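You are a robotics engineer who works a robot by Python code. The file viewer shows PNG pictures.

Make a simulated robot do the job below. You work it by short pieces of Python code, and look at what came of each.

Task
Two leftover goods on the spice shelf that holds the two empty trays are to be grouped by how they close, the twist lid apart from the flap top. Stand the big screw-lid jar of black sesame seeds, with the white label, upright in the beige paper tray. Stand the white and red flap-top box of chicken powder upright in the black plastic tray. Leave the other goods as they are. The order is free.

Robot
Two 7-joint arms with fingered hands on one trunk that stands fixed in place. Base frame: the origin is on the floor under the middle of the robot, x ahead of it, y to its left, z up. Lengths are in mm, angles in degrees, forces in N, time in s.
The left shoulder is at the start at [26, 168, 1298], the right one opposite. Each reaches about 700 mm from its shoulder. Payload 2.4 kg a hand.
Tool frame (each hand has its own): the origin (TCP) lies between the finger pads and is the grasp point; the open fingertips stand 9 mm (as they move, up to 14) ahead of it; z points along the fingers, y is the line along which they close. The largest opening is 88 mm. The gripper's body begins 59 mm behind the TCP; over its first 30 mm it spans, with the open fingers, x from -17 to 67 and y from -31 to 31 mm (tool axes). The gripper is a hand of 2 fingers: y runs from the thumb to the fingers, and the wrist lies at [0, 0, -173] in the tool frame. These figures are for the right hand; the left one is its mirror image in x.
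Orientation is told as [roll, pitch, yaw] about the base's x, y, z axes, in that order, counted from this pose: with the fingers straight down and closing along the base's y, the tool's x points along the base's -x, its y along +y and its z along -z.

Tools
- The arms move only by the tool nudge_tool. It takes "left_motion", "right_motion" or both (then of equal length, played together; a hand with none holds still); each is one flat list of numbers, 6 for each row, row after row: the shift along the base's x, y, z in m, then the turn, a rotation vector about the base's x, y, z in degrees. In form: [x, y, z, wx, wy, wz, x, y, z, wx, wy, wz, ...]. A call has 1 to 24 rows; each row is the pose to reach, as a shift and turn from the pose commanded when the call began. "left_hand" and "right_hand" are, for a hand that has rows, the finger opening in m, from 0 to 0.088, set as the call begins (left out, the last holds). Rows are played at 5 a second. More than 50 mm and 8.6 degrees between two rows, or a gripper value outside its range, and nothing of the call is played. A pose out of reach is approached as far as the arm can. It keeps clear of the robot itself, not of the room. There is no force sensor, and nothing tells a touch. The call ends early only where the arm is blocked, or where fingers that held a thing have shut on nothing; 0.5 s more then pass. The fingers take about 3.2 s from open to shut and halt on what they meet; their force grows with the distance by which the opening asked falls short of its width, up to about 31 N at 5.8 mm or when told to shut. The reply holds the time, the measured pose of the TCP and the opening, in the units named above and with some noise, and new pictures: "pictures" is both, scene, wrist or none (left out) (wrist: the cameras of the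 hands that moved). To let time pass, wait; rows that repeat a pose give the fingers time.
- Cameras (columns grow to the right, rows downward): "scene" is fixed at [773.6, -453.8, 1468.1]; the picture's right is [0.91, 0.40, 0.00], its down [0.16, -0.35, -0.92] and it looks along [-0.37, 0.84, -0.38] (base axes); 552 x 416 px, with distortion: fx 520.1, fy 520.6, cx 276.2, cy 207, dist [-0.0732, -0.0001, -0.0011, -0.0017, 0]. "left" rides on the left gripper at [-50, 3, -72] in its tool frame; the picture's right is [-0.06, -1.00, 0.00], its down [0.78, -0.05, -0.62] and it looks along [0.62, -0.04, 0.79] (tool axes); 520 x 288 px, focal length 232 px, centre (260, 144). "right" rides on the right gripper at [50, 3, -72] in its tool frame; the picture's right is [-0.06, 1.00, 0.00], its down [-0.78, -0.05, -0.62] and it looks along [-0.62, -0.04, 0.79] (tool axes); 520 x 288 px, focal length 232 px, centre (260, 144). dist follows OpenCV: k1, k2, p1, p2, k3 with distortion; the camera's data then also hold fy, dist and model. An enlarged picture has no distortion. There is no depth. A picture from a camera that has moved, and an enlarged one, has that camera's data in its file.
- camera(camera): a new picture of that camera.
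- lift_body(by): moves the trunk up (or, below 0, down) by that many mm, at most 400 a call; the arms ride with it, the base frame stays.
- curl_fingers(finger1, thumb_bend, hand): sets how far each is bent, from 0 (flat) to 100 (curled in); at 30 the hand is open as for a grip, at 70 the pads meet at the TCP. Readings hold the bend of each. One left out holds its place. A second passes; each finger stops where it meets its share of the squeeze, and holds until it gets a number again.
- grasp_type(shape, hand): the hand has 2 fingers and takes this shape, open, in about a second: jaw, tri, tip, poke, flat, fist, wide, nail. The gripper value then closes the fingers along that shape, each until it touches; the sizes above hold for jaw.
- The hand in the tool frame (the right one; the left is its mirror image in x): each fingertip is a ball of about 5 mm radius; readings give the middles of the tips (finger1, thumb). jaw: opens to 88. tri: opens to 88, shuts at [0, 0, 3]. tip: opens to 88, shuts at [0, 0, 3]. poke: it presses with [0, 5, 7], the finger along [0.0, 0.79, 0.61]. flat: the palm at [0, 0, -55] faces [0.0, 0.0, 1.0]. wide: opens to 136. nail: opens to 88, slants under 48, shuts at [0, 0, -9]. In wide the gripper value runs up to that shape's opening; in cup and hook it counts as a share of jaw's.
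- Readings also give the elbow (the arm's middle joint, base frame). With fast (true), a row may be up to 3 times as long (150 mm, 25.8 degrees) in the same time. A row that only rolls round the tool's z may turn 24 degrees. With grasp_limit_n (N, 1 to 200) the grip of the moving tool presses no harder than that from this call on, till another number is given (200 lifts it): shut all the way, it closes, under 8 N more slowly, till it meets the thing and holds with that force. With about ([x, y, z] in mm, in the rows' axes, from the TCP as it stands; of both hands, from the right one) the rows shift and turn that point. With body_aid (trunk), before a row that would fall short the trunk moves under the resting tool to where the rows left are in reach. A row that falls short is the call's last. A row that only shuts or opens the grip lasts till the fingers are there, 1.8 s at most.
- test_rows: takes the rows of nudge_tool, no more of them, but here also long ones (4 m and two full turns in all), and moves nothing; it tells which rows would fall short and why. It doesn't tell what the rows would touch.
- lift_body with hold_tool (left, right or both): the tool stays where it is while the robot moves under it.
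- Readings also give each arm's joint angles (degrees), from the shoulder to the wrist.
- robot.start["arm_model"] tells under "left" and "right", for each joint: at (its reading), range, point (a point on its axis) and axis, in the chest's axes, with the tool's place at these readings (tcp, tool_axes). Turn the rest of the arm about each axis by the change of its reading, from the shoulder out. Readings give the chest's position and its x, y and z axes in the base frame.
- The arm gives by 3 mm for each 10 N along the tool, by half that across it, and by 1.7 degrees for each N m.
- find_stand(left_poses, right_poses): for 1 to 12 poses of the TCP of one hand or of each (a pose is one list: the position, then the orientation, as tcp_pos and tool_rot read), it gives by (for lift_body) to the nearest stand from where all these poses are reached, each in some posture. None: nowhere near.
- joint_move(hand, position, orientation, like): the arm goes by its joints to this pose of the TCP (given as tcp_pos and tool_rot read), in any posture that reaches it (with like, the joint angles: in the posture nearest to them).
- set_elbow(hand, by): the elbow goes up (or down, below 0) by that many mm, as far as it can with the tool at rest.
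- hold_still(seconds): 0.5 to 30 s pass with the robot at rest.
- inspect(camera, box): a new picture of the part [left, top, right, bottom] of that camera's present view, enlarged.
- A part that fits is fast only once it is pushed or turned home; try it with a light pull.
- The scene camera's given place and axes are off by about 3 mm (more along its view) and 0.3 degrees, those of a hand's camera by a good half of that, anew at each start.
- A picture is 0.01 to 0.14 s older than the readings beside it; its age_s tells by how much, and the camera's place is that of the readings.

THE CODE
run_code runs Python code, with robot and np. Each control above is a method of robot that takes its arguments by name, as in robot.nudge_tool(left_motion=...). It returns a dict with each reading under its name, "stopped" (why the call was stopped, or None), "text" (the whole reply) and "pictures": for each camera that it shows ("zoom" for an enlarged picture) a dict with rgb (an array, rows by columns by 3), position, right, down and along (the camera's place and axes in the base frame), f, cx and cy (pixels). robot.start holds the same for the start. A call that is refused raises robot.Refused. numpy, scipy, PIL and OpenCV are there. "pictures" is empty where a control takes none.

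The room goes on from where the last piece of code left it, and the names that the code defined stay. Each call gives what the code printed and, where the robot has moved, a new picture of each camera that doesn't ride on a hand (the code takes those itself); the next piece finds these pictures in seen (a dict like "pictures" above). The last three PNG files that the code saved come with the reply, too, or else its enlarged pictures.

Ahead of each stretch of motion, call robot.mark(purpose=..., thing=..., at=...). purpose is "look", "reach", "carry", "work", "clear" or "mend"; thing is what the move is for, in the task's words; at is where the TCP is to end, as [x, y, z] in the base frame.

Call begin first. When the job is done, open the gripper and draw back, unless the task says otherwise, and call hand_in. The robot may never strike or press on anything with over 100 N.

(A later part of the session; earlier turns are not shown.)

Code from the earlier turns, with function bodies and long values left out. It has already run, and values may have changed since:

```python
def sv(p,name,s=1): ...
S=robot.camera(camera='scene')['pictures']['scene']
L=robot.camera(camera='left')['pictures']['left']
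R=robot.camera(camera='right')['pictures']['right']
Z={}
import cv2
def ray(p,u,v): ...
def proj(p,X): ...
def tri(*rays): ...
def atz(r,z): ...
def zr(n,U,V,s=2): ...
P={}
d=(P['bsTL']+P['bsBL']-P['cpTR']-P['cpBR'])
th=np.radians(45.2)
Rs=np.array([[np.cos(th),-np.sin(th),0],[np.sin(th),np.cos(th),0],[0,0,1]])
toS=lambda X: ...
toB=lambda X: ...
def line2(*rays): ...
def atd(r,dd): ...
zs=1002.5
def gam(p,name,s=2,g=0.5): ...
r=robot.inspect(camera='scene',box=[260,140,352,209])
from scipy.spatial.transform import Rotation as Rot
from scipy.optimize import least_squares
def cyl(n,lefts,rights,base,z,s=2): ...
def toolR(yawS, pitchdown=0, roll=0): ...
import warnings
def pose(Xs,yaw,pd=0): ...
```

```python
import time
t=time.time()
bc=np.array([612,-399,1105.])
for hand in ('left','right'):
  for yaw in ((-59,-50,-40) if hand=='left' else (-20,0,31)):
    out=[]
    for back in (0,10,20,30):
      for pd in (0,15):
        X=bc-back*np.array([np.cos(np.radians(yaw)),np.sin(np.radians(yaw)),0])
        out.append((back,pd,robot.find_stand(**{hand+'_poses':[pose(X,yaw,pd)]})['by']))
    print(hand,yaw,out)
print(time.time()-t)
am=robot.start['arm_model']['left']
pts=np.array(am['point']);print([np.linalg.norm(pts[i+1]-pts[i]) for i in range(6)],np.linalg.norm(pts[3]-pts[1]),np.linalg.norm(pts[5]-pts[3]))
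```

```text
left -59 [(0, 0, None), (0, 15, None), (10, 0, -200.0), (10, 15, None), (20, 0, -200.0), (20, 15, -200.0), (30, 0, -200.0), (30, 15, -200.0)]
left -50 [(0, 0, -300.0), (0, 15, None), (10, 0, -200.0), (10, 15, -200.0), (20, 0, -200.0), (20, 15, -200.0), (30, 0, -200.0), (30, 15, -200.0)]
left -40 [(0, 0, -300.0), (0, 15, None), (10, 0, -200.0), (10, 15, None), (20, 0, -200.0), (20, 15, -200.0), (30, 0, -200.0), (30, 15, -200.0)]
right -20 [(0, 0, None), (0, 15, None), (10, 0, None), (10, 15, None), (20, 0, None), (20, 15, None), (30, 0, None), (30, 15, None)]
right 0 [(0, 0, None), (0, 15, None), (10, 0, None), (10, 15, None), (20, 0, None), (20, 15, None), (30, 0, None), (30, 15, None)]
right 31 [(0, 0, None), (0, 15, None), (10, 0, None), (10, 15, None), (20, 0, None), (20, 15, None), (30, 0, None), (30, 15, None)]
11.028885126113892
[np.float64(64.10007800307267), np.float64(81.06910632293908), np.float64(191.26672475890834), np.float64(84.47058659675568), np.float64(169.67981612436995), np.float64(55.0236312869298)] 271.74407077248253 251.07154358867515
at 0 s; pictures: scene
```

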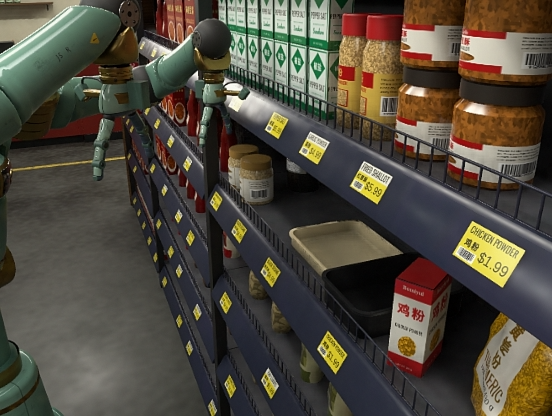

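```python
for z in (1298,1198,1150,1098,1050,998,898):
    lo,hi=650,800;b=None
    for i in range(7):
        m=(lo+hi)/2;r=robot.find_stand(left_poses=[[m,168,z,0,-90,0]])['by']
        if r is None: hi=m
        else: lo=m;b=r
    print(z,round(lo),b)
r=robot.inspect(camera='scene',box=[40,0,260,190]);Z['n']=r['pictures']['zoom'];gam(Z['n'],'zn.png',2,0.7);print(Z['n']['f'])
print(proj(Z['n'],[[357.4,29.4,1276.8+k] for k in (0,59,91,120,173)])*2)
print(proj(Z['n'],[[296.6,356,1223+k] for k in (0,59,91,120,173)])*2)
print([(np.array(x)-S['position'])@S['along'] for x in ([357.4,29.4,1370],[296.6,356,1390])])
```

```text
1298 696 0.0
1198 704 -200.0
1150 711 -200.0
1098 719 -300.0
1050 727 -300.0
998 740 -400.0
898 765 -500.0
1112.7
[[457.9 707.5]
 [434.1 502.8]
 [420.5 385.3]
 [407.6 274.7]
 [382.8  61.3]]
[[851.8 601.5]
 [845.7 464.3]
 [842.3 387. ]
 [839.1 315.1]
 [833.  179.2]]
[np.float64(601.3583299999999), np.float64(892.3084699999998)]
at 0 s; pictures: scene, zn.png
```

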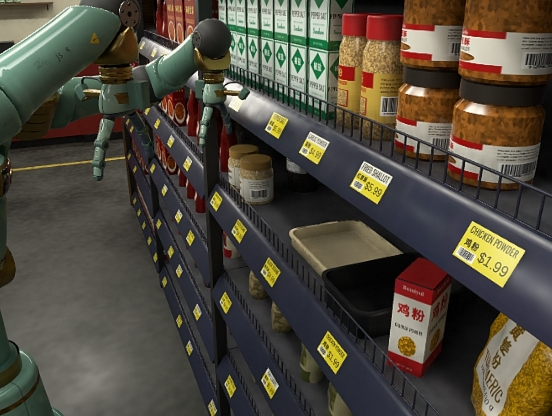

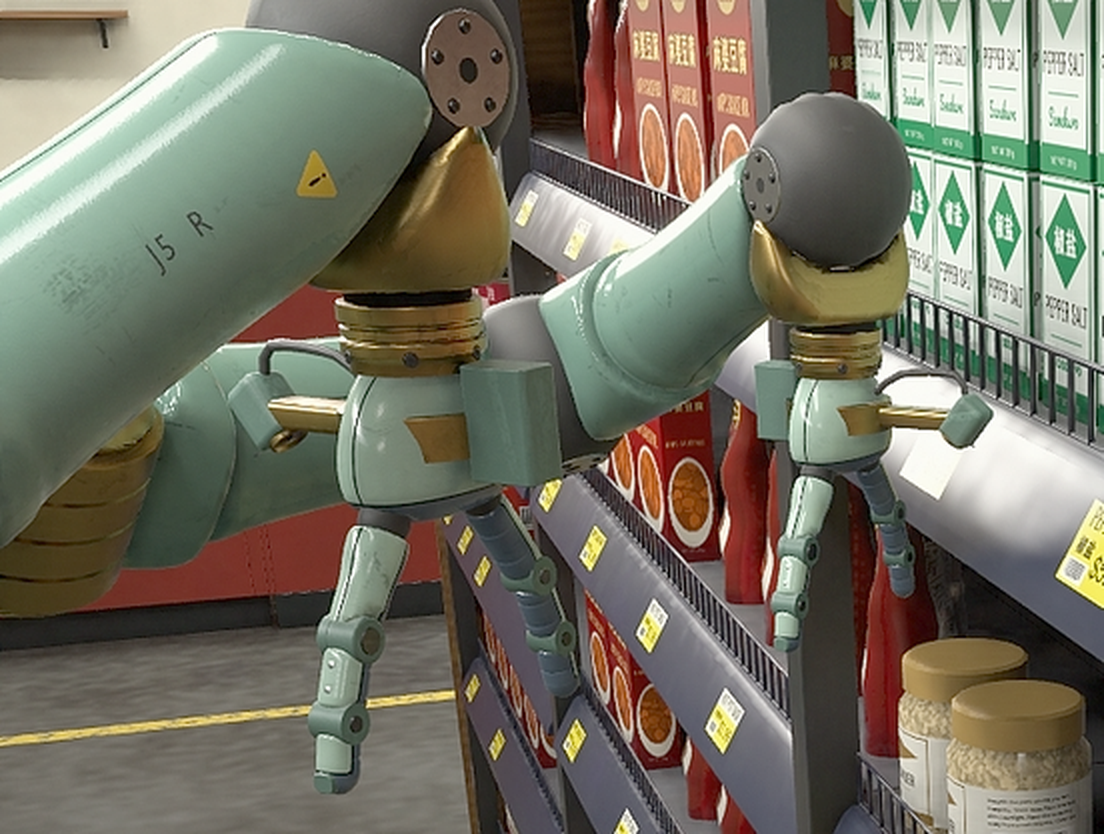

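```python
R0=Rot.from_matrix(np.diag([-1.,1,-1]))
def rotof(e): return Rot.from_euler('xyz',e,degrees=True)
def ori(yaw,pd=0): return rotof([0,-90+pd,yaw+45.2])
st=robot.start
cmd=[np.array(st['left_tcp_pos']),rotof(st['left_tool_rot'])]
def rows_of(poses):
    out=[];prev=cmd;mx=[0,0]
    for X,Q in poses:
        out+=list((X-cmd[0])/1000)+list((Q*cmd[1].inv()).as_rotvec(degrees=True))
        mx=[max(mx[0],np.linalg.norm(X-prev[0])),max(mx[1],np.degrees((Q*prev[1].inv()).magnitude()))];prev=(X,Q)
    print('rows',len(poses),'max step',np.round(mx,1))
    return [float(x) for x in out]
def handpts(X,Q,w=55):
    sp=[((0,w-8,1),9),((0,-w+8,1),9),((0,w-12,-25),11),((0,-w+12,-25),11),((-52,3,-74),16),((22,0,-75),18),((0,0,-75),28),((0,0,-135),34),((0,0,-173),36)]
    return [(toS(X+(Q*R0).apply(p)),r) for p,r in sp]
from scipy.spatial.transform import Slerp
Q1=ori(35,-15);X1=toB([440,65,1360])
W0=cmd[0]+(cmd[1]*R0).apply([0,0,-173]);W1=X1+(Q1*R0).apply([0,0,-173])
sl=Slerp([0,1],Rot.concatenate([cmd[1],Q1]))
def prof(n,ramp=2):
    v=np.array([min(1,(i+1)/(ramp+1),(n-i)/(ramp+1)) for i in range(n)]);return np.clip(np.cumsum(v)/v.sum(),0,1)
poses=[]
for t in prof(18):
    Q=sl(t);W=W0+(W1-W0)*t+toB([-25,0,0])*np.sin(np.pi*t);X=W+(Q*R0).apply([0,0,173]);poses.append((X,Q))
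    print(toS(X),W,round(max(p[0]+r for p,r in handpts(X,Q))))
rows=rows_of(poses)
print(robot.test_rows(left_motion=rows)['text'])
```

```text
[ 463.7   38.4 1221.5] [ 294.2  351.2 1394.3] 516
[ 467.8   34.7 1219.3] [ 289.3  342.1 1391. ] 515
[ 473.9   30.3 1218. ] [ 282.2  328.6 1385.9] 513
[ 479.7   27.2 1219.3] [ 275.4  315.4 1380.9] 514
[ 485.    25.4 1222.9] [ 268.9  302.6 1375.8] 516
[ 489.6   24.7 1228.7] [ 262.9  290.2 1370.8] 516
[ 493.3   25.2 1236.4] [ 257.4  278.4 1365.7] 516
[ 495.9   26.8 1246. ] [ 252.6  267.3 1360.7] 514
[ 497.2   29.2 1257. ] [ 248.4  256.8 1355.6] 511
[ 497.    32.5 1269.2] [ 244.9  247.  1350.6] 508
[ 495.2   36.5 1282.2] [ 242.1  237.8 1345.5] 510
[ 491.4   40.9 1295.9] [ 239.9  229.3 1340.5] 511
[ 485.6   45.7 1309.7] [ 238.3  221.4 1335.4] 509
[ 477.7   50.7 1323.3] [ 237.1  213.9 1330.4] 505
[ 467.5   55.7 1336.5] [ 236.4  206.9 1325.3] 499
[ 455.    60.5 1348.8] [ 235.9  200.  1320.3] 489
[ 445.3   63.6 1356.4] [ 235.6  195.6 1316.9] 481
[ 440.   65. 1360.] [ 235.5  193.3 1315.2] 477
rows 18 max step [18.3  7.8]
left hand would fall short: row 12, 13, 14, 15, 16, 17, 18 (row 12: joint 6, 7 at its end (1 is at the shoulder); short by 8.0 mm and 4.0 degrees; the last pose is in reach with the trunk moved by -50.0 mm; with body_aid the robot looks for a place from which the rows are in reach)
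left fingertips at the last pose, as now bent (base frame): [[214.0, 368.0, 1363.0], [312.0, 351.0, 1363.0]]
at 0 s; pictures: scene
```

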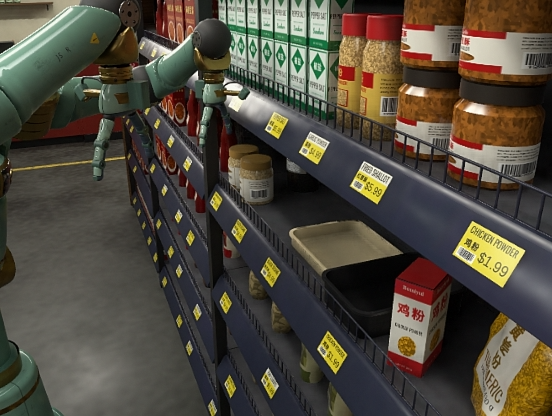

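```python
AX=np.array(am['axis']);AX/=np.linalg.norm(AX,axis=1)[:,None];PT=np.array(am['point']);Q0=np.array(am['at']);RG=np.array(am['range'])
TA=np.array(am['tool_axes'])
def fk(q,ch):
    Rm=np.eye(3);t=np.zeros(3);pts=[]
    for i in range(7):
        pts.append(Rm@PT[i]+t)
        Ri=cv2.Rodrigues(AX[i]*np.radians(q[i]-Q0[i]))[0];t=t+Rm@(PT[i]-Ri@PT[i]);Rm=Rm@Ri
    c,A=ch
    return c+A@(Rm@np.array(am['tcp'])+t),A@Rm@TA.T,np.array(pts)@A.T+c
def chest(r): return np.array(r['chest position']),np.array(r['chest axes']).T
ch0=chest(st)
print(fk(Q0,ch0))
ch2=(ch0[0]+[17,0,-200],Rot.from_euler('y',5,degrees=True).as_matrix())
def swivel(pts):
    sh,el,w=pts[1],pts[3],pts[5];a=(w-sh)/np.linalg.norm(w-sh);dn=np.array([0,0,-1.]);dn-=a*(dn@a);dn/=np.linalg.norm(dn);lf=np.cross(a,dn)
    return np.degrees(np.arctan2((el-sh)@lf,(el-sh)@dn))
def ik(X,Q,ch,sw,q0):
    Rt=(Q*R0).as_matrix()
    def f(q):
        x,Rm,pts=fk(q,ch)
        return np.r_[x-X,200*cv2.Rodrigues(Rm@Rt.T)[0][:,0],0.3*(swivel(pts)-sw)]
    o=least_squares(f,q0,max_nfev=60);q=(o.x+180)%360-180
    if q[5]>0: q[4]+=180;q[6]+=180;q[5]*=-1
    return (q+180)%360-180,round(o.cost,1)
for nm,Xs,yaw,pd in [('look',[440,65,1160],35,-15),('look2',[440,137,1160],25,-15),('mid',[600,177,1140],35,0),('jar',[745,279,1140],35,0),('tray',[655,-80,1140],-10,0),('box',[612,-399,1110],-59,0),('btray',[640,-285,1110],-45,0)]:
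    for sw in (0,30,60,90):
        print(nm,sw,*ik(toB(Xs),ori(yaw,pd),ch2,sw,[40,30,-20,70,90,-40,100]))
```

```text
(array([ 292.2,  354.2, 1226.4]), array([[-1., -0.,  0.],
       [-0.,  1.,  0.],
       [-0.,  0., -1.]]), array([[  25.8,  104.1, 1298.2],
       [  25.8,  168.2, 1298.2],
       [  34.6,  248.6, 1292.6],
       [  80. ,  434.4, 1291.5],
       [ 155.8,  425.5, 1327.7],
       [ 291.9,  354. , 1399.4],
       [ 292.1,  354.1, 1344.4]]))
look 0 [ 31.5   3.3   6.7 148.5 -74.1 -73.7  94.7] 0.0
look 30 [  30.9   31.1   -4.5  148.5  -69.2 -101.8  103.9] 0.0
look 60 [  39.9   58.2  -22.2  148.5  -57.6 -128.3  118.4] 0.0
look 90 [ 102.2   75.8  -92.3  148.5  -26.7 -148.9  151.6] 0.0
look2 0 [ 25.5  14.4  33.6 160.9 -33.2 -80.   86.6] 0.0
look2 30 [  8.3  38.5  32.1 160.9 -33.3 -96.7 111.6] 0.0
look2 60 [ -19.2   61.5   44.4  160.9  -25.9 -111.7  138.5] 0.0
look2 90 [  88.3  108.7  -77.   160.9  -10.6 -121.4  170.4] 0.0
mid 0 [-142.3  153.  -144.8  119.   -38.6  -74.6  101.9] 0.0
mid 30 [-158.8  131.7 -151.5  119.   -27.8  -89.4  124.4] 0.0
mid 60 [ 176.3  110.  -146.5  119.   -12.   -98.6  149.4] 0.0
mid 90 [ 71.1 100.6 -60.1 119.    6.3 -99.9 176.4] 0.0
jar 0 [ 52.4  48.2  34.3  66.6 -34.2 -45.4 115.5] 0.0
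jar 30 [ 40.1  62.3  19.   66.6 -22.3 -53.5 135.2] 0.0
jar 60 [ 32.1  77.8   0.8  66.6  -8.7 -58.1 155. ] 0.0
jar 90 [ 167.5   85.5 -159.8   66.6    5.6  -58.5  174.9] 0.0
tray 0 [ 49.9  16.5  15.9 103.6 -14.1 -61.8  96.8] 0.0
tray 30 [ 47.   39.   -2.5 103.6  -8.1 -66.6 123.3] 0.0
tray 60 [ 56.7  60.8 -29.9 103.6  -0.6 -68.4 149.5] 0.0
tray 90 [108.6  71.8 -98.  103.7   7.1 -67.  175.8] 0.0
box 0 [ 75.8   2.8   1.1  42.7  36.9 -28.7  56.6] 0.0
box 30 [ 78.1  12.9 -27.4  42.7  46.6 -21.1  76.5] 0.0
box 60 [ 85.5  20.6 -57.7  42.7  49.4 -12.5 102.6] 0.0
box 90 [ 96.2  23.5 -90.   42.7  14.1  -5.6 166.3] 0.0
btray 0 [ 60.    8.9   6.3  75.2  16.1 -42.   77.8] 0.0
btray 30 [ 62.   26.3 -18.8  75.2  17.1 -36.4 106.6] 0.0
btray 60 [ 73.8  40.9 -49.8  75.2  13.  -31.3 139.5] 0.0
btray 90 [ 96.6  46.9 -90.3  75.2   3.3 -28.5 177.4] 0.0
at 0 s; pictures: none, as the robot has not moved
```

```python
def segd(p,a,b):
    a=np.array(a,float);b=np.array(b,float);t=np.clip((p-a)@(b-a)/((b-a)@(b-a)),0,1);return np.linalg.norm(p-a-t*(b-a))
PROF=[((511,1238),(545,1295)),((545,1295),(553,1327)),((511,1238),(545,1250)),((545,1250),(800,1262)),((797,1000),(797,1270)),((553,1000),(553,1038)),((511,948),(545,1005)),((545,1003),(800,1003))]
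def clr(X,Q,w=55): return min(segd(p[[0,2]],a,b)-r for p,r in handpts(X,Q,w) for a,b in PROF)
def path1(Xs,yaw,pd,bulge=50,n=20,lag=1.0):
    Q1=ori(yaw,pd);X1=toB(Xs);W1=X1+(Q1*R0).apply([0,0,-173]);sl=Slerp([0,1],Rot.concatenate([cmd[1],Q1]));ps=[]
    for t in prof(n):
        Q=sl(t**lag);W=W0+(W1-W0)*t+toB([-bulge,0,0])*np.sin(np.pi*t**0.7);ps.append((W+(Q*R0).apply([0,0,173]),Q))
    return ps
for a in [([515,90,1160],35,-15,45,20,1.0),([515,90,1160],35,-15,45,21,1.25),([520,80,1160],28,-15,45,21,1.25)]:
    poses=path1(*a);print([round(clr(*p)) for p in poses])
    print(robot.test_rows(left_motion=rows_of(poses))['text'])
```

```text
[14, 17, 20, 22, 18, 15, 11, 9, 7, 7, 8, 10, 14, 19, 25, 33, 43, 54, 62, 66]
rows 20 max step [13.4  6.9]
every row is in reach
left fingertips at the last pose, as now bent (base frame): [[249.0, 439.0, 1163.0], [347.0, 422.0, 1163.0]]
[17, 24, 31, 28, 25, 22, 19, 17, 16, 15, 15, 16, 17, 20, 23, 28, 34, 43, 53, 62, 66]
rows 21 max step [14.3  8. ]
every row is in reach
left fingertips at the last pose, as now bent (base frame): [[249.0, 439.0, 1163.0], [347.0, 422.0, 1163.0]]
[17, 24, 32, 30, 27, 24, 22, 20, 19, 19, 19, 19, 20, 22, 26, 30, 36, 44, 54, 62, 66]
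rows 21 max step [14.5  7.8]
every row is in reach
left fingertips at the last pose, as now bent (base frame): [[262.0, 441.0, 1163.0], [356.0, 412.0, 1163.0]]
at 0 s; pictures: scene
```

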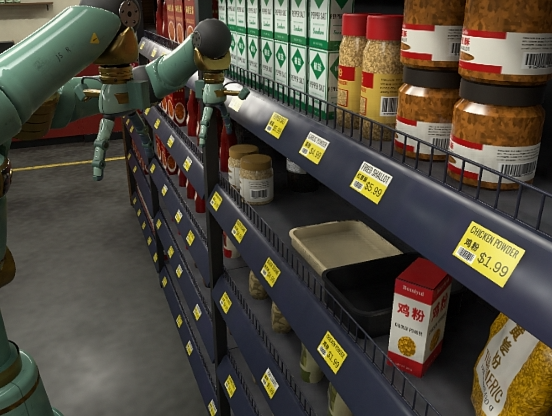

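```python
def show(r):
    global last
    last=r
    Q=rotof(r['left_tool_rot']);z=toS((Q*R0).apply([0,0,1]));y=toS((Q*R0).apply([0,1,0]))
    print('stopped',r['stopped'],'t',r['clock'],'tcpS',toS(r['left_tcp_pos']),'yaw %.1f pd %.1f roll %.1f'%(np.degrees(np.arctan2(z[1],z[0])),-np.degrees(np.arcsin(z[2])),np.degrees(np.arcsin(y[2]))),'grip',r['left_grip_width'])
    print('q',r['left_joint angles'],'elbowS',toS(r['left_elbow']),'tips',r['left_fingertips'],r['left_bend'],'chest',r['chest position'],'R',r['right_tcp_pos'])
def play(poses,**k):
    rows=rows_of(poses)
    tx=robot.test_rows(left_motion=rows)['text']
    if 'every row is in reach' not in tx: print(tx);raise RuntimeError('not played')
    r=robot.nudge_tool(left_motion=rows,**k);cmd[0],cmd[1]=poses[-1];show(r);return r
poses=path1([520,95,1160],32,-15,60,21,1.25);print([round(clr(*p)) for p in poses])
robot.mark(purpose='reach',thing='jar of black sesame seeds',at=[float(x) for x in poses[-1][0]])
r=play(poses)
L1=robot.camera(camera='left')['pictures']['left'];gam(L1,'l.png',2,0.6)
```

```text
[19, 29, 39, 38, 37, 36, 34, 32, 31, 29, 27, 27, 27, 27, 29, 33, 37, 44, 53, 60, 64]
rows 21 max step [15.2  7.9]
stopped None t 5.4 tcpS [ 518.1   95.2 1161.5] yaw 31.8 pd -14.7 roll 0.1 grip 88.0
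q [-6.6, 51.4, -11.2, 119.8, -59.2, -105.1, 172.3] elbowS [ 283.8  246.7 1121.7] tips [[-0.1, 48.3, 3.3], [-0.7, -50.2, 2.8]] [30.0, 30.0] chest [8.7, 1.9, 1297.4] R [357.4, 29.0, 1277.2]
at 5 s; pictures: scene, l.png
```

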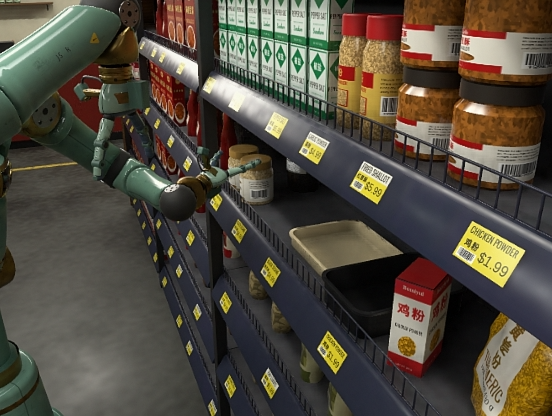

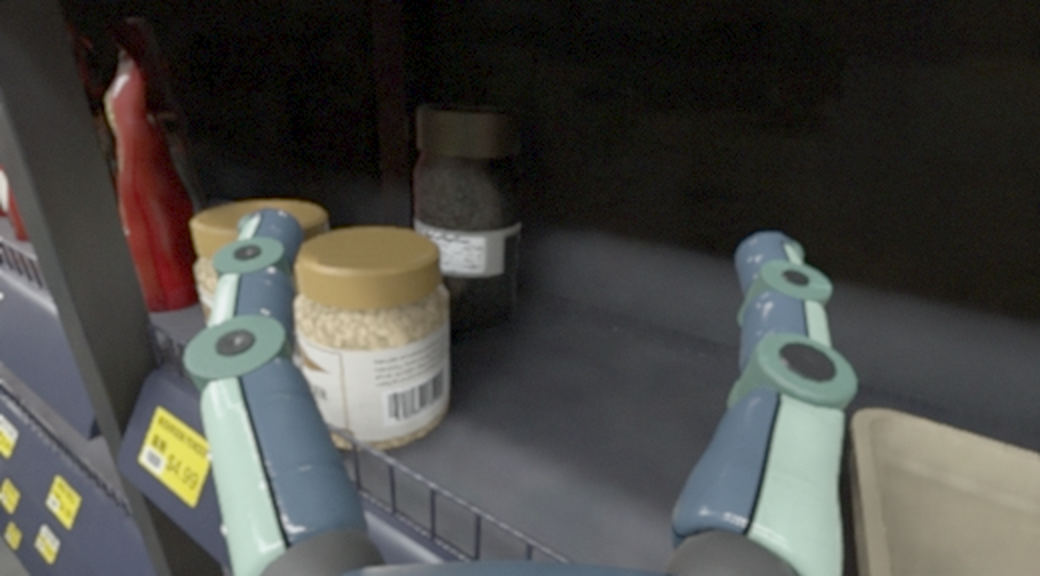

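```python
def avg(cam,box=None,n=8):
    ps=[(robot.inspect(camera=cam,box=box)['pictures']['zoom'] if box else robot.camera(camera=cam)['pictures'][cam]) for i in range(n)]
    p=dict(ps[0]);p['rgb']=np.mean([q['rgb'].astype(float) for q in ps],0)
    for k in ('position','right','down','along'): p[k]=np.mean([q[k] for q in ps],0)
    return p
Z['o']=avg('left',[140,40,300,180]);gam(Z['o'],'zo.png',2,0.45)
Z['p']=avg('left');gam(Z['p'],'zp.png',2,0.4)
Z['q']=avg('scene',[130,110,290,230],1);gam(Z['q'],'zq.png',2,0.6)
print(toS(Z['o']['position']))
```

```text
[ 446.7   53.7 1190.4]
at 5 s; pictures: zo.png, zp.png, zq.png
```

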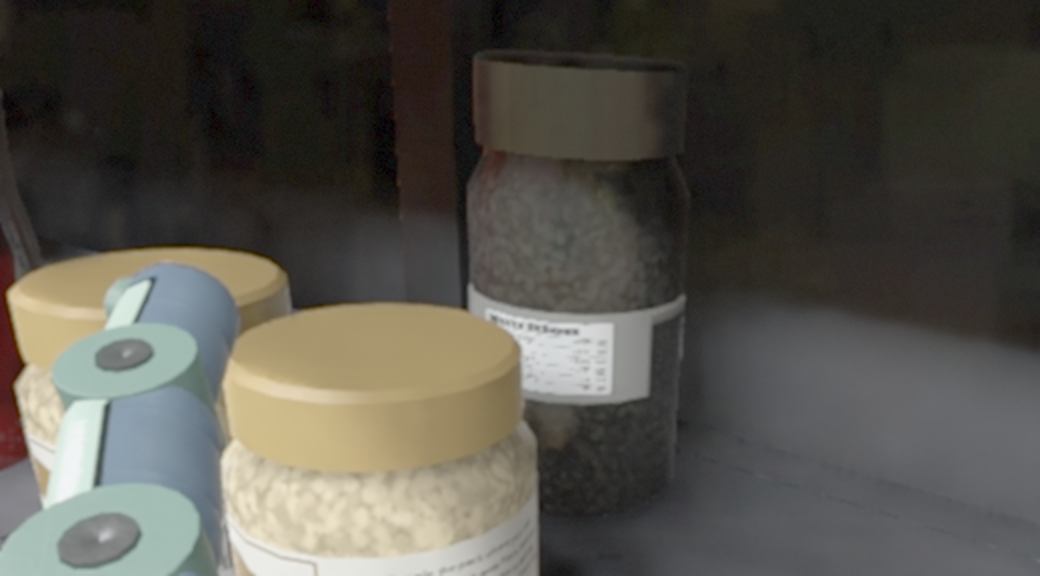

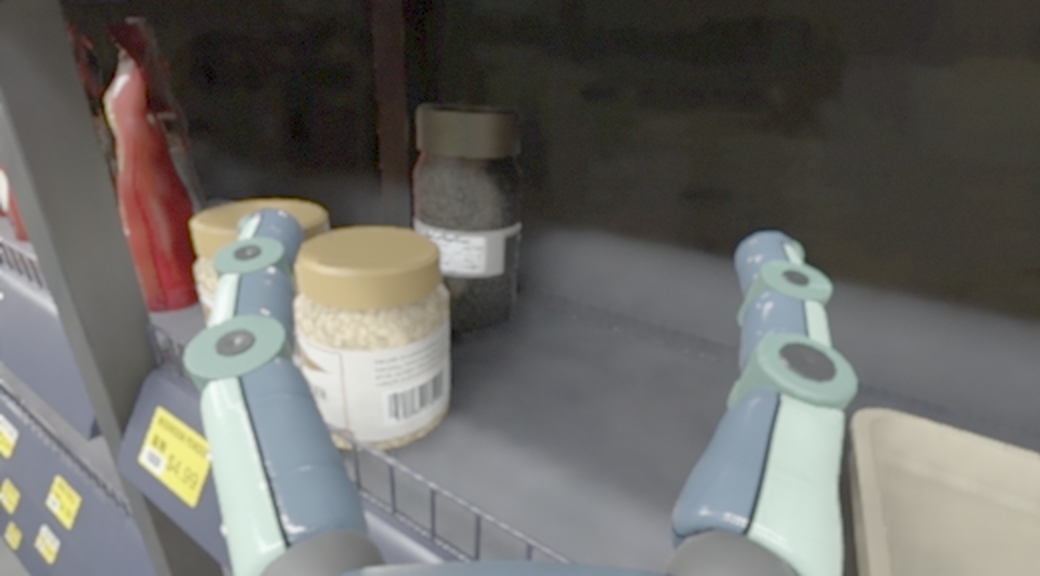

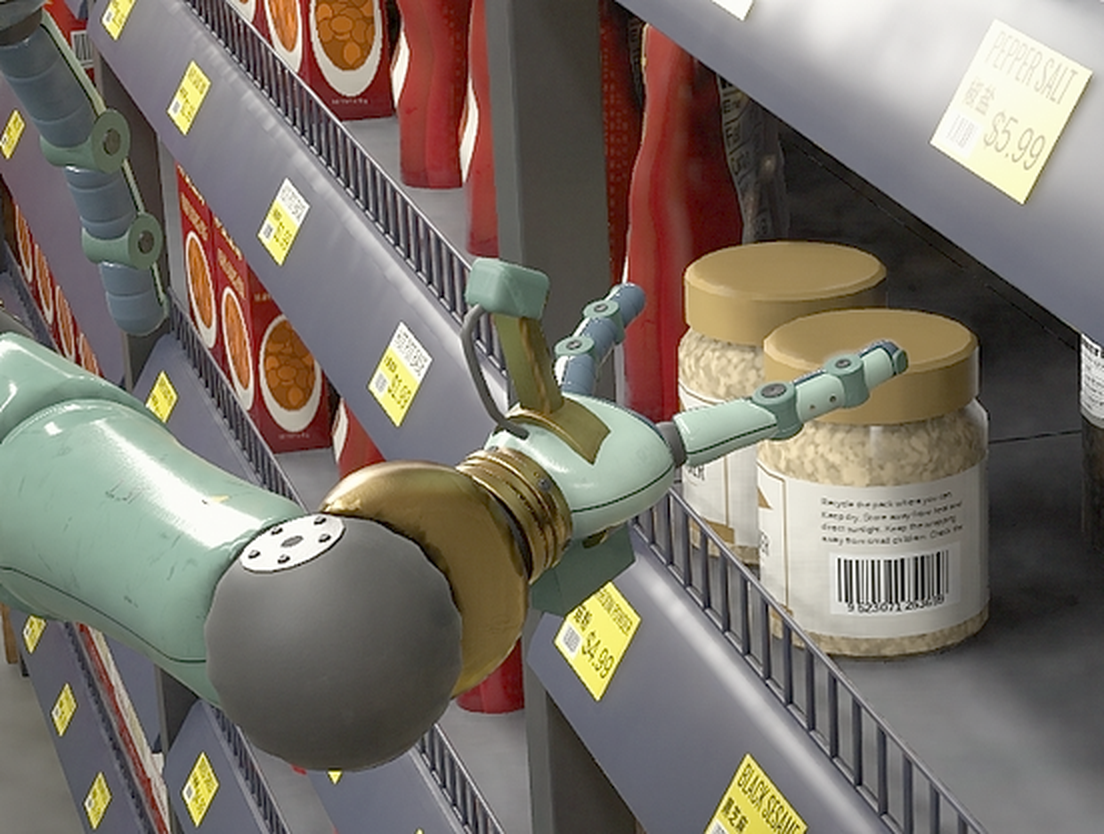

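```python
def cyl2(rays,x0):
    def f(p):
        r=[]
        for o,d in rays:
            o=toS(o);d=toS(d);d2=d[:2]/np.linalg.norm(d[:2]);v=p[:2]-o[:2];r.append(abs(d2[0]*v[1]-d2[1]*v[0])-p[2])
        return r
    o=least_squares(f,x0);return o.x,o.fun
J,e=cyl2([zr('m',319,300),zr('m',319,540),zr('m',714,520),zr('o',468,290),zr('o',686,300)],[745,279,42]);print('jar',J,e)
M,e=cyl2([zr('a',191,330,1.5),zr('a',403,340,1.5),zr('o',222,490),zr('o',538,490)],[605,240,40]);print('mush',M,e)
def zat(r,c,off):
    o,d=toS(r[0]),toS(r[1]);h=np.linalg.norm(d[:2]);return o[2]+d[2]/h*((c[:2]-o[:2])@d[:2]/h-off)
def side(r,c):
    o,d=toS(r[0]),toS(r[1]);d2=d[:2]/np.linalg.norm(d[:2]);v=c[:2]-o[:2];return d2[0]*v[1]-d2[1]*v[0]
print('lid top',zat(zr('o',580,68),J,39),zat(zr('o',580,52),J,-37),'lid bottom',zat(zr('o',580,159),J,39),'shoulder',zat(zr('o',689,192),J,0),zat(zr('o',468,185),J,0),'base',zat(zr('o',580,515),J,40))
print('lid r',side(zr('o',474,90),J),side(zr('o',686,100),J))
print('mush top',zat(zr('o',375,303),M,-35),zat(zr('o',375,390),M,35))
print('label corner',[(toS(x),e) for x,e in [tri(zr('m',554,409),zr('o',649,398))]])
print('top of view at back wall',[atd(zr('p',u,0),797) for u in (300,400,520,700,900)])
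print('back line',[toS(atz(zr('p',*p),1003)) for p in [(620,327),(720,358)]])
print('beige left edge',[toS(atz(zr('p',*p),1029)) for p in [(852,430),(858,500),(865,570),(950,424),(1035,452)]])
print('rail',line2(zr('p',440,490),zr('h',830,212)),line2(zr('p',440,490),zr('e',803,475)))
print('bag top',atd(zr('p',130,18),620))
print(robot.find_stand(left_poses=[pose([745,279,1120],48,5)])['by'],robot.find_stand(left_poses=[pose([752,286,1120],45,8)])['by'])
```

```text
jar [741.7 270.9  42.2] [ 0.2 -0.2 -0.   0.   0. ]
mush [601.5 228.1  39.2] [ 0.8  0.4 -0.8 -0.4]
lid top 1172.329880425884 1173.9984130605303 lid bottom 1144.0881372808992 shoulder 1128.9999571045166 1128.1598240974215 base 1010.7389007631223
lid r -37.86717696315941 37.802607902738714
mush top 1112.1406544907557 1113.6061450258048
label corner [(array([ 731.2,  229.7, 1056.1]), [0.8, 0.8])]
top of view at back wall [array([ 797. ,  523.4, 1256.6]), array([ 797. ,  388.8, 1253.3]), array([ 797. ,  266.4, 1250.2]), array([ 797. ,  133.6, 1246.9]), array([ 797. ,   29.7, 1244.3])]
back line [array([ 805.4,  152.8, 1003. ]), array([ 803.9,   69.5, 1003. ])]
beige left edge [array([ 718.1,   -7. , 1029. ]), array([ 661.5,   -6.4, 1029. ]), array([ 622.1,   -6.3, 1029. ]), array([ 758.3,  -56.3, 1029. ]), array([ 755.5,  -91.1, 1029. ])]
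rail [648.  908.8] [ 571.2 1016.3]
bag top [ 620.   464.5 1217.2]
-200.0 -200.0
at 5 s; pictures: scene
```

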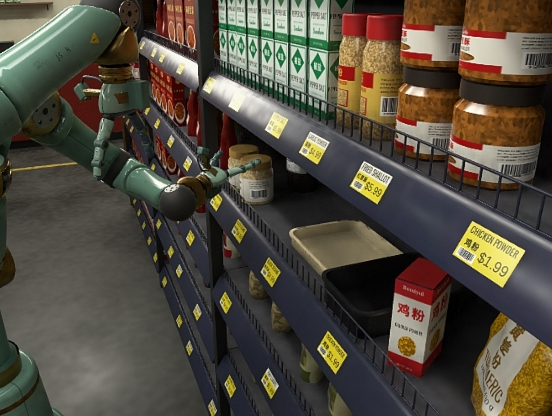

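```python
def toT(X,r): return (rotof(r['left_tool_rot'])*R0).inv().apply(np.array(X)-r['left_tcp_pos'])
for nm,a,b in [('Ld',(247,253),(611,307)),('Lm',(234,342),(574,345)),('Rd',(795,277),(845,358)),('Rm',(807,361),(773,390)),('Ltip',(272,232),(630,296)),('Rtip',(765,255),(888,355))]:
    X,e=tri(zr('p',*a),zr('q',*b));print(nm,toT(X,last),e)
def atx(r,rd,x=0):
    o=toT(r[0],rd);d=toT(r[0]+r[1],rd)-o;return o+d*(x-o[0])/d[0]
for p in [(303,235),(293,280),(294,330),(310,390),(355,480),(737,262),(742,340),(735,385),(680,495),(520,566)]: print(p,atx(zr('p',*p),last))
Z['r']=avg('right',[60,90,260,288],2);gam(Z['r'],'zr.png',2,0.7)
Z['s']=avg('scene',[70,90,180,185],1);gam(Z['s'],'zs.png',2,0.6)
```

```text
Ld [ -6.3  41.  -14.1] [0.8, 0.8]
Lm [ -8.1  33.4 -36.4] [2.4, 2.4]
Rd [ -5.3 -46.  -11.4] [0.5, 0.5]
Rm [ -5.8 -37.2 -32.4] [1.6, 1.6]
Ltip [-5.5 40.7 -6.2] [0.5, 0.5]
Rtip [  0.4 -49.3   3. ] [1.0, 1.0]
(303, 235) [ 0.  40.2  2.9]
(293, 280) [  0.   36.9 -10.9]
(294, 330) [  0.   32.4 -22.7]
(310, 390) [  0.   26.3 -33.5]
(355, 480) [  0.   17.3 -45.5]
(737, 262) [  0.  -42.9   1.2]
(742, 340) [  0.  -35.5 -20.6]
(735, 385) [ -0.  -30.9 -29.8]
(680, 495) [  0.  -18.6 -46.1]
(520, 566) [  0.   -0.7 -53.7]
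at 5 s; pictures: zr.png, zs.png
```

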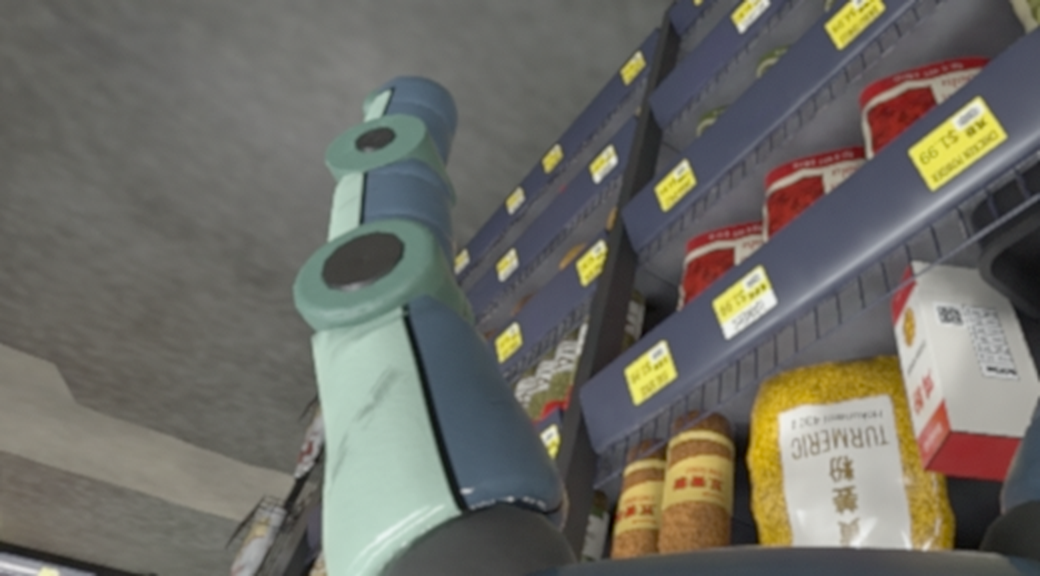

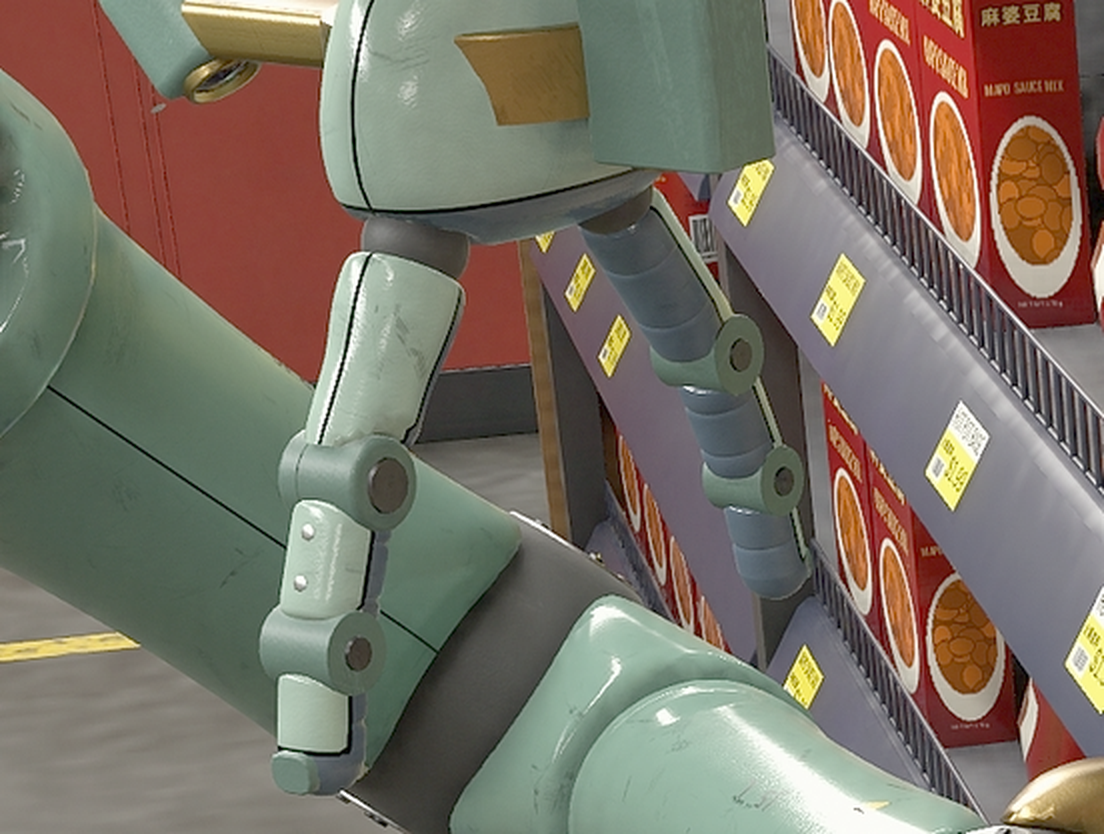

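```python
robot.mark(purpose='reach',thing='jar of black sesame seeds',at=[float(x) for x in cmd[0]])
r=robot.lift_body(by=-200,hold_tool='left');show(r);print(r['chest axes'])
if not r['stopped']:
    r=robot.grasp_type(shape='wide',hand='left');show(r)
Z['t']=avg('left',None,4);gam(Z['t'],'zt.png',2,0.5)
```

```text
stopped None t 9.7 tcpS [ 518.    95.3 1162. ] yaw 31.7 pd -14.6 roll 0.1 grip 88.0
q [16.9, 66.4, 6.2, 138.8, -35.3, -111.9, 139.5] elbowS [ 364.   228.8 1000.1] tips [[-0.1, 48.3, 3.3], [-0.7, -50.2, 2.8]] [30.0, 30.0] chest [27.9, 1.5, 1097.8] R [356.6, 29.3, 1077.3]
[[0.9948, -0.0001, -0.1018], [0.0, 1.0, -0.0015], [0.1018, 0.0014, 0.9948]]
stopped None t 10.6 tcpS [ 518.    95.3 1161.9] yaw 31.7 pd -14.6 roll 0.1 grip 135.5
q [16.9, 66.4, 6.2, 138.8, -35.3, -111.9, 139.5] elbowS [ 364.   228.8 1000.1] tips [[-0.5, 73.3, -12.6], [-0.6, -72.4, -13.8]] [0.0, 0.0] chest [27.9, 1.5, 1097.8] R [356.6, 29.3, 1077.2]
at 11 s; pictures: scene, zt.png
```

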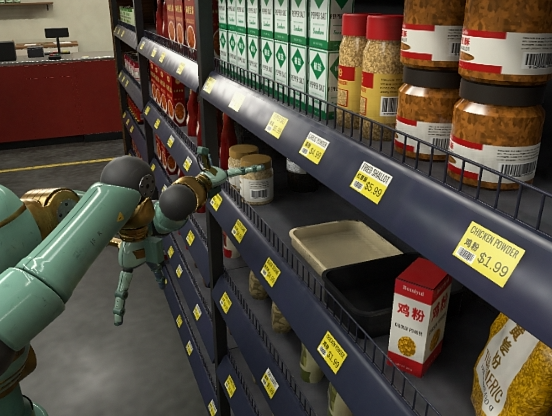

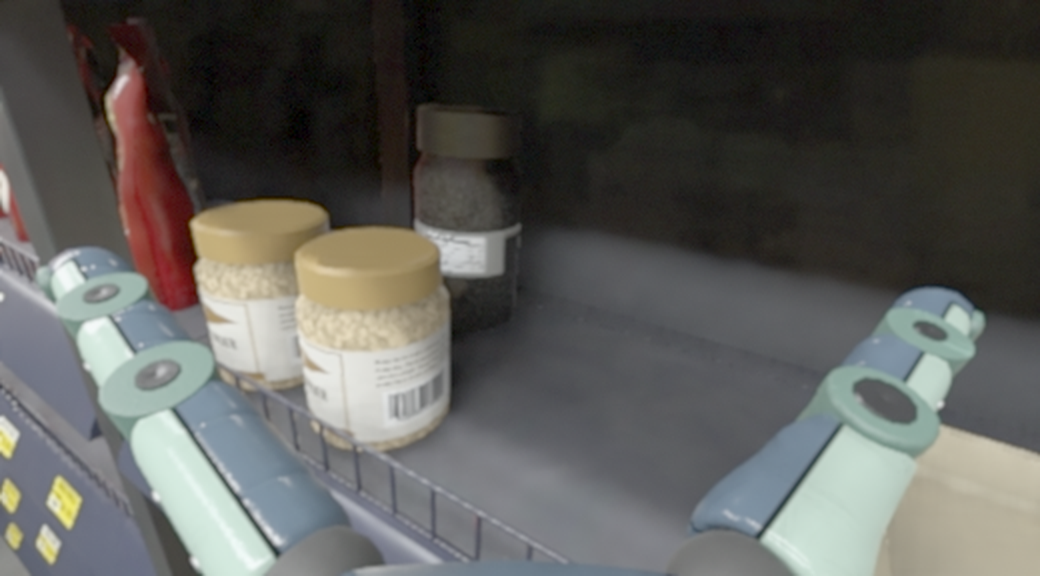

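```python
ch=chest(last);qn=np.array(last['left_joint angles']);x,Rm,pp=fk(qn,ch);print(toS(x),swivel(pp),toS(pp[1]))
M2=np.array([601,312,39.5])
def cyld(p,c,top): 
    a=np.linalg.norm(p[:2]-c[:2])-c[2];b=p[2]-top
    return np.hypot(max(a,0),max(b,0))+min(max(a,b),0)
def armpts(X,Q,sw):
    q,c=ik(X,Q,ch,sw,[45,50,10,70,-20,-60,130]);p=fk(q,ch)[2];w=X+(Q*R0).apply([0,0,-173])
    return [(toS(w+(p[4]-p[5])*t),35+8*t) for t in np.linspace(0,1.3,10)],q,c
for yaw in (45,52,56,60):
  for pd in (8,14,18):
    X=toB([J[0],J[1],1114]);Q=ori(yaw,pd);o=[]
    for sw in (10,50):
        ap,q,c=armpts(X,Q,sw);o.append((round(min(cyld(p,M,1113)-r for p,r in ap)),round(min(segd(p[[0,2]],a,b)-r for p,r in ap for a,b in PROF))))
    print(yaw,pd,'hand',round(min(cyld(p,M,1113)-r for p,r in handpts(X,Q,67))),round(clr(X,Q,67)),'arm',o,q,c)
```

```text
[ 512.6   96.3 1163.1] 61.239601665740125 [ 149.7   86.5 1096.5]
45 8 hand 2 4 arm [(5, 2), (-8, 22)] [ 52.1  70.1  -9.9  60.5 -14.1 -69.6 150.5] 0.0
45 14 hand 11 4 arm [(5, 12), (-5, 34)] [ 60.1  71.1 -16.6  58.   -7.2 -72.3 147.2] 0.0
45 18 hand 18 4 arm [(7, 19), (-2, 42)] [ 66.6  71.5 -22.2  55.6  -2.8 -73.8 145.2] 0.0
52 8 hand 16 -1 arm [(16, 1), (2, 20)] [ 65.   67.5 -22.3  52.4 -18.8 -73.3 154.5] 0.0
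52 14 hand 23 -1 arm [(16, 13), (2, 34)] [ 72.5  67.9 -28.6  49.7 -12.1 -75.3 151.5] 0.0
52 18 hand 28 -1 arm [(16, 21), (6, 42)] [ 78.3  67.8 -33.6  47.   -7.7 -76.3 149.7] 0.0
56 8 hand 25 -3 arm [(23, 3), (7, 21)] [ 72.3  65.3 -29.3  46.3 -21.3 -74.7 156.9] 0.0
56 14 hand 30 -3 arm [(22, 16), (9, 35)] [ 79.5  65.4 -35.2  43.2 -14.6 -76.2 154.1] 0.0
56 18 hand 35 -3 arm [(22, 26), (11, 44)] [ 85.   65.  -39.8  40.1 -10.2 -76.8 152.4] 0.0
60 8 hand 33 -5 arm [(29, 8), (15, 24)] [ 80.1  62.5 -36.4  38.2 -23.6 -75.2 159.8] 0.0
60 14 hand 38 -5 arm [(28, 23), (16, 38)] [ 87.1  61.9 -42.1  34.4 -16.9 -75.9 157.2] 0.0
60 18 hand 42 -5 arm [(30, 35), (20, 49)] [ 92.6  60.9 -46.6  30.2 -12.6 -75.7 155.6] 0.0
at 11 s; pictures: none, as the robot has not moved
```

```python
from scipy.interpolate import PchipInterpolator
def cur():
    z=toS((cmd[1]*R0).apply([0,0,1]));return np.r_[toS(cmd[0]),np.degrees(np.arctan2(z[1],z[0])),-np.degrees(np.arcsin(z[2]))]
def spline(wps,n,ramp=2,start=None):
    W=np.array([cur() if start is None else start]+[np.array(w,float) for w in wps]);dl=np.diff(W,axis=0)
    u=np.r_[0,np.cumsum(np.sqrt((dl[:,:3]**2).sum(1)+9*(dl[:,3:]**2).sum(1)))];f=PchipInterpolator(u/u[-1],W)
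    return [(toB(w[:3]),ori(w[3],w[4])) for w in f(prof(n,ramp))]
def back(X,yaw,pd,b): return np.r_[np.array(X)-b*toS((ori(yaw,pd)*R0).apply([0,0,1])),yaw,pd]
G=[J[0],J[1],1112]
poses=spline([[625,148,1156,44,8],back(G,48,16,75)],11)
for X,Q in poses:
    ap,q,c=armpts(X,Q,60)
    print(toS(X),round(clr(X,Q,79)),round(min(cyld(p,M,1113)-r for p,r in handpts(X,Q,79)+ap)),round(min(segd(p[[0,2]],a,b)-r for p,r in ap for a,b in PROF)))
robot.mark(purpose='reach',thing='jar of black sesame seeds',at=[float(x) for x in poses[-1][0]])
r=play(poses,left_hand=0.100)
Z['u']=avg('left');gam(Z['u'],'zu.png',2,0.45)
Z['v']=avg('scene',[170,110,330,230],1);gam(Z['v'],'zv.png',2,0.6)
print(swivel(fk(np.array(last['left_joint angles']),chest(last))[2]))
```

```text
[ 527.2   97.  1160. ] 55 96 91
[ 541.3  101.8 1159.8] 39 85 89
[ 562.1  110.5 1159.4] 19 69 88
[ 582.4  121.  1158.6] 14 54 65
[ 602.1  132.8 1157.5] 18 41 42
[ 621.4  145.5 1156.3] 18 34 26
[ 640.2  159.9 1153.7] 18 32 19
[ 658.5  177.  1148.3] 22 26 24
[ 676.2  196.4 1140.9] 28 19 31
[ 687.8  210.2 1135.5] 33 14 34
[ 693.5  217.3 1132.7] 35 16 36
rows 11 max step [27.3  5.8]
stopped None t 13.3 tcpS [ 691.2  216.5 1134.6] yaw 47.8 pd 16.1 roll -0.0 grip 101.3
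q [53.6, 52.1, 13.6, 80.6, -31.1, -88.7, 126.7] elbowS [ 402.8  141.5 1007.6] tips [[-0.3, 54.9, 0.6], [-0.2, -54.5, 0.2]] [22.0, 19.0] chest [28.9, 2.5, 1098.2] R [356.6, 29.3, 1077.2]
20.34094327783137
at 13 s; pictures: scene, zu.png, zv.png
```

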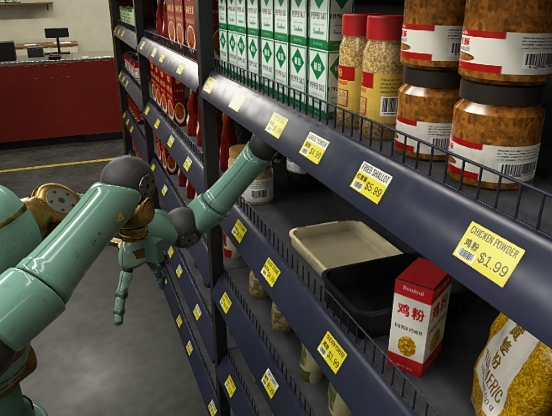

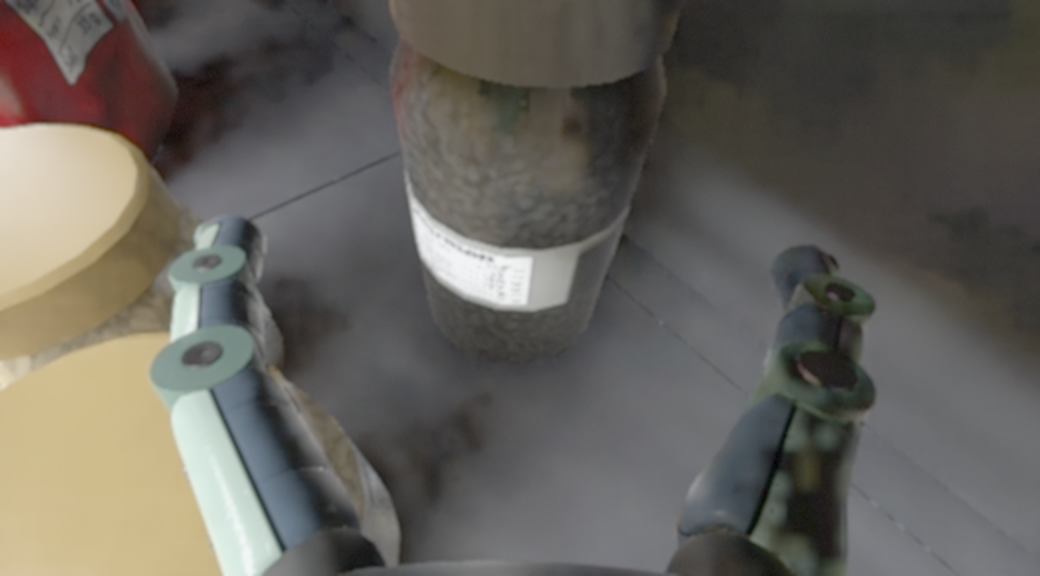

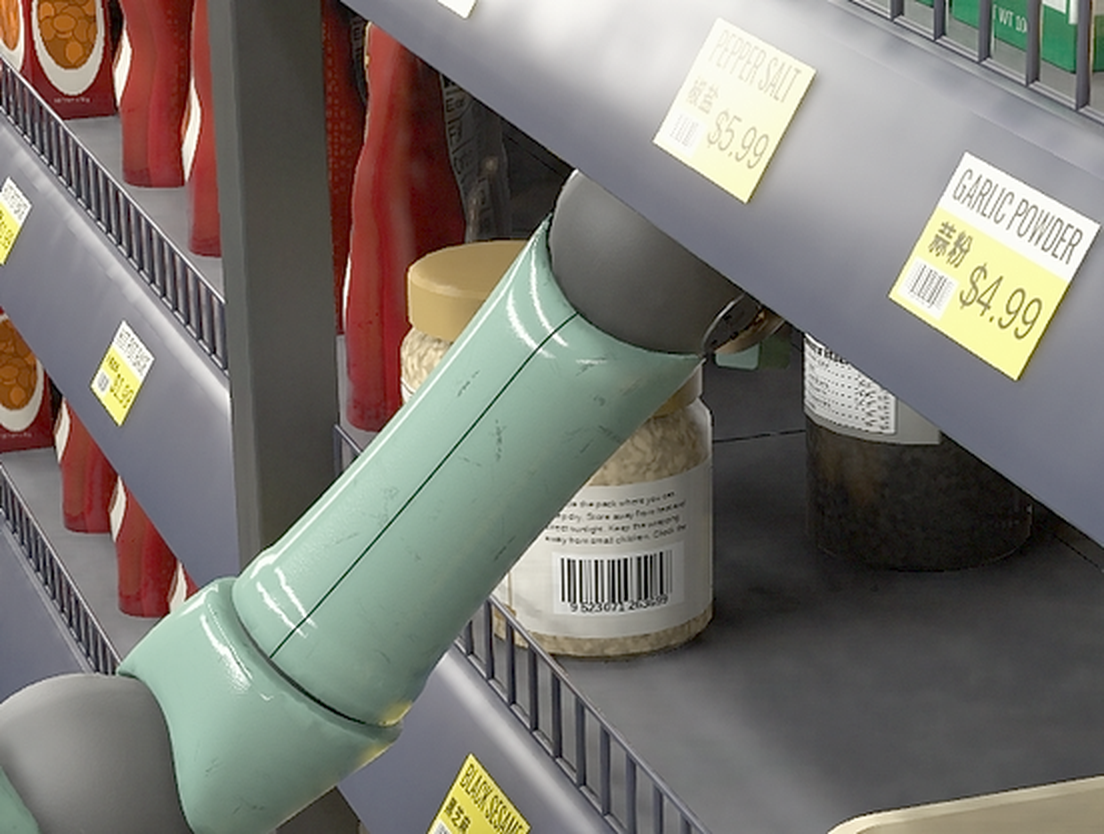

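```python
J2,e=cyl2([zr('u',405,178),zr('u',418,245),zr('u',629,208),zr('u',610,268),zr('o',468,290),zr('o',686,300)],J);print(J2,e)
J3,e=cyl2([zr('u',405,178),zr('u',418,245),zr('u',629,208),zr('u',610,268),zr('o',468,290),zr('o',686,300),zr('m',319,540),zr('m',714,520)],J);print(J3,e)
print('label corner',[(toS(x),e) for x,e in [tri(zr('u',568,302),zr('o',649,398)),tri(zr('u',568,302),zr('o',649,398),zr('m',554,409))]])
print('lid bottom',zat(zr('u',535,86),J3,38),'base',zat(zr('u',510,361),J3,41),'label top',zat(zr('u',520,249),J3,42),'shoulder',zat(zr('u',666,92),J3,0))
for z in (1003,1008):print('wall',[toS(atz(zr('u',*p),z)) for p in [(660,322),(738,388),(900,528),(625,237),(700,298),(960,490)]])
print(toT(toB([J3[0],J3[1],1112]),last))
X=toB([J3[0],J3[1],1112]);Q=ori(48,16)
for sw in (0,20,40):
    ap,q,c=armpts(X,Q,sw);print(sw,min(cyld(p,M,1113)-r for p,r in ap),min(segd(p[[0,2]],a,b)-r for p,r in ap for a,b in PROF))
```

```text
[751.  278.1  43.3] [ 0.2 -0.1 -0.6  0.1 -0.   0.5]
[744.  272.3  41.3] [-1.6 -1.9 -0.5  0.2  1.3  0.9  2.2 -0.6]
label corner [(array([ 741.2,  236.1, 1052.2]), [0.2, 0.2]), (array([ 736.7,  234.7, 1054.3]), [2.7, 1.3, 3.3])]
lid bottom 1146.7971212479724 base 1024.1724238430704 label top 1098.0941813311194 shoulder 1132.9520090320361
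wall [array([ 798.4,  216.8, 1003. ]), array([ 798.6,  169.9, 1003. ]), array([ 797.7,   92.5, 1003. ]), array([ 828.5,  267.1, 1003. ]), array([ 827.4,  212.6, 1003. ]), array([ 833. ,   81.2, 1003. ])]
wall [array([ 794.7,  215.9, 1008. ]), array([ 794.9,  170.1, 1008. ]), array([ 794.1,   94.6, 1008. ]), array([ 824.1,  264.9, 1008. ]), array([ 823. ,  211.8, 1008. ]), array([ 828.5,   83.7, 1008. ])]
[ 0.4 -1.6 80.1]
0 12.246105820257988 13.644520800147035
20 4.611839369001906 18.90751075370011
40 -1.8946525482560972 29.55946203743138
at 13 s; pictures: none, as the robot has not moved
```

```python
def sync(): cmd[0]=np.array(last['left_tcp_pos']);cmd[1]=rotof(last['left_tool_rot'])
sync()
print(2*proj(Z['u'],[cmd[0]+(cmd[1]*R0).apply(t) for t in last['left_fingertips']]))
G=[749.5,276.8,1112];print(toT(toB(G),last))
poses=spline([back(G,48.5,16,2)],7)
robot.mark(purpose='reach',thing='jar of black sesame seeds',at=[float(x) for x in poses[-1][0]])
r=play(poses)
Z['w']=avg('left');gam(Z['w'],'zw.png',2,0.45)
Z['v']=avg('scene',[170,110,330,230],1);gam(Z['v'],'zv.png',2,0.6)
```

```text
[[214.2 244.3]
 [802.6 276.3]]
[-1.5 -2.7 86.8]
rows 7 max step [17.   0.1]
stopped None t 15.1 tcpS [ 748.6  276.6 1113.6] yaw 48.3 pd 15.9 roll 0.1 grip 101.3
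q [65.9, 56.1, 9.7, 52.0, -32.8, -68.0, 132.3] elbowS [ 411.   147.4 1046.1] tips [[-0.3, 54.9, 0.6], [-0.2, -54.5, 0.2]] [22.0, 19.0] chest [29.0, 2.7, 1098.2] R [356.7, 29.3, 1077.1]
at 15 s; pictures: scene, zw.png, zv.png
```

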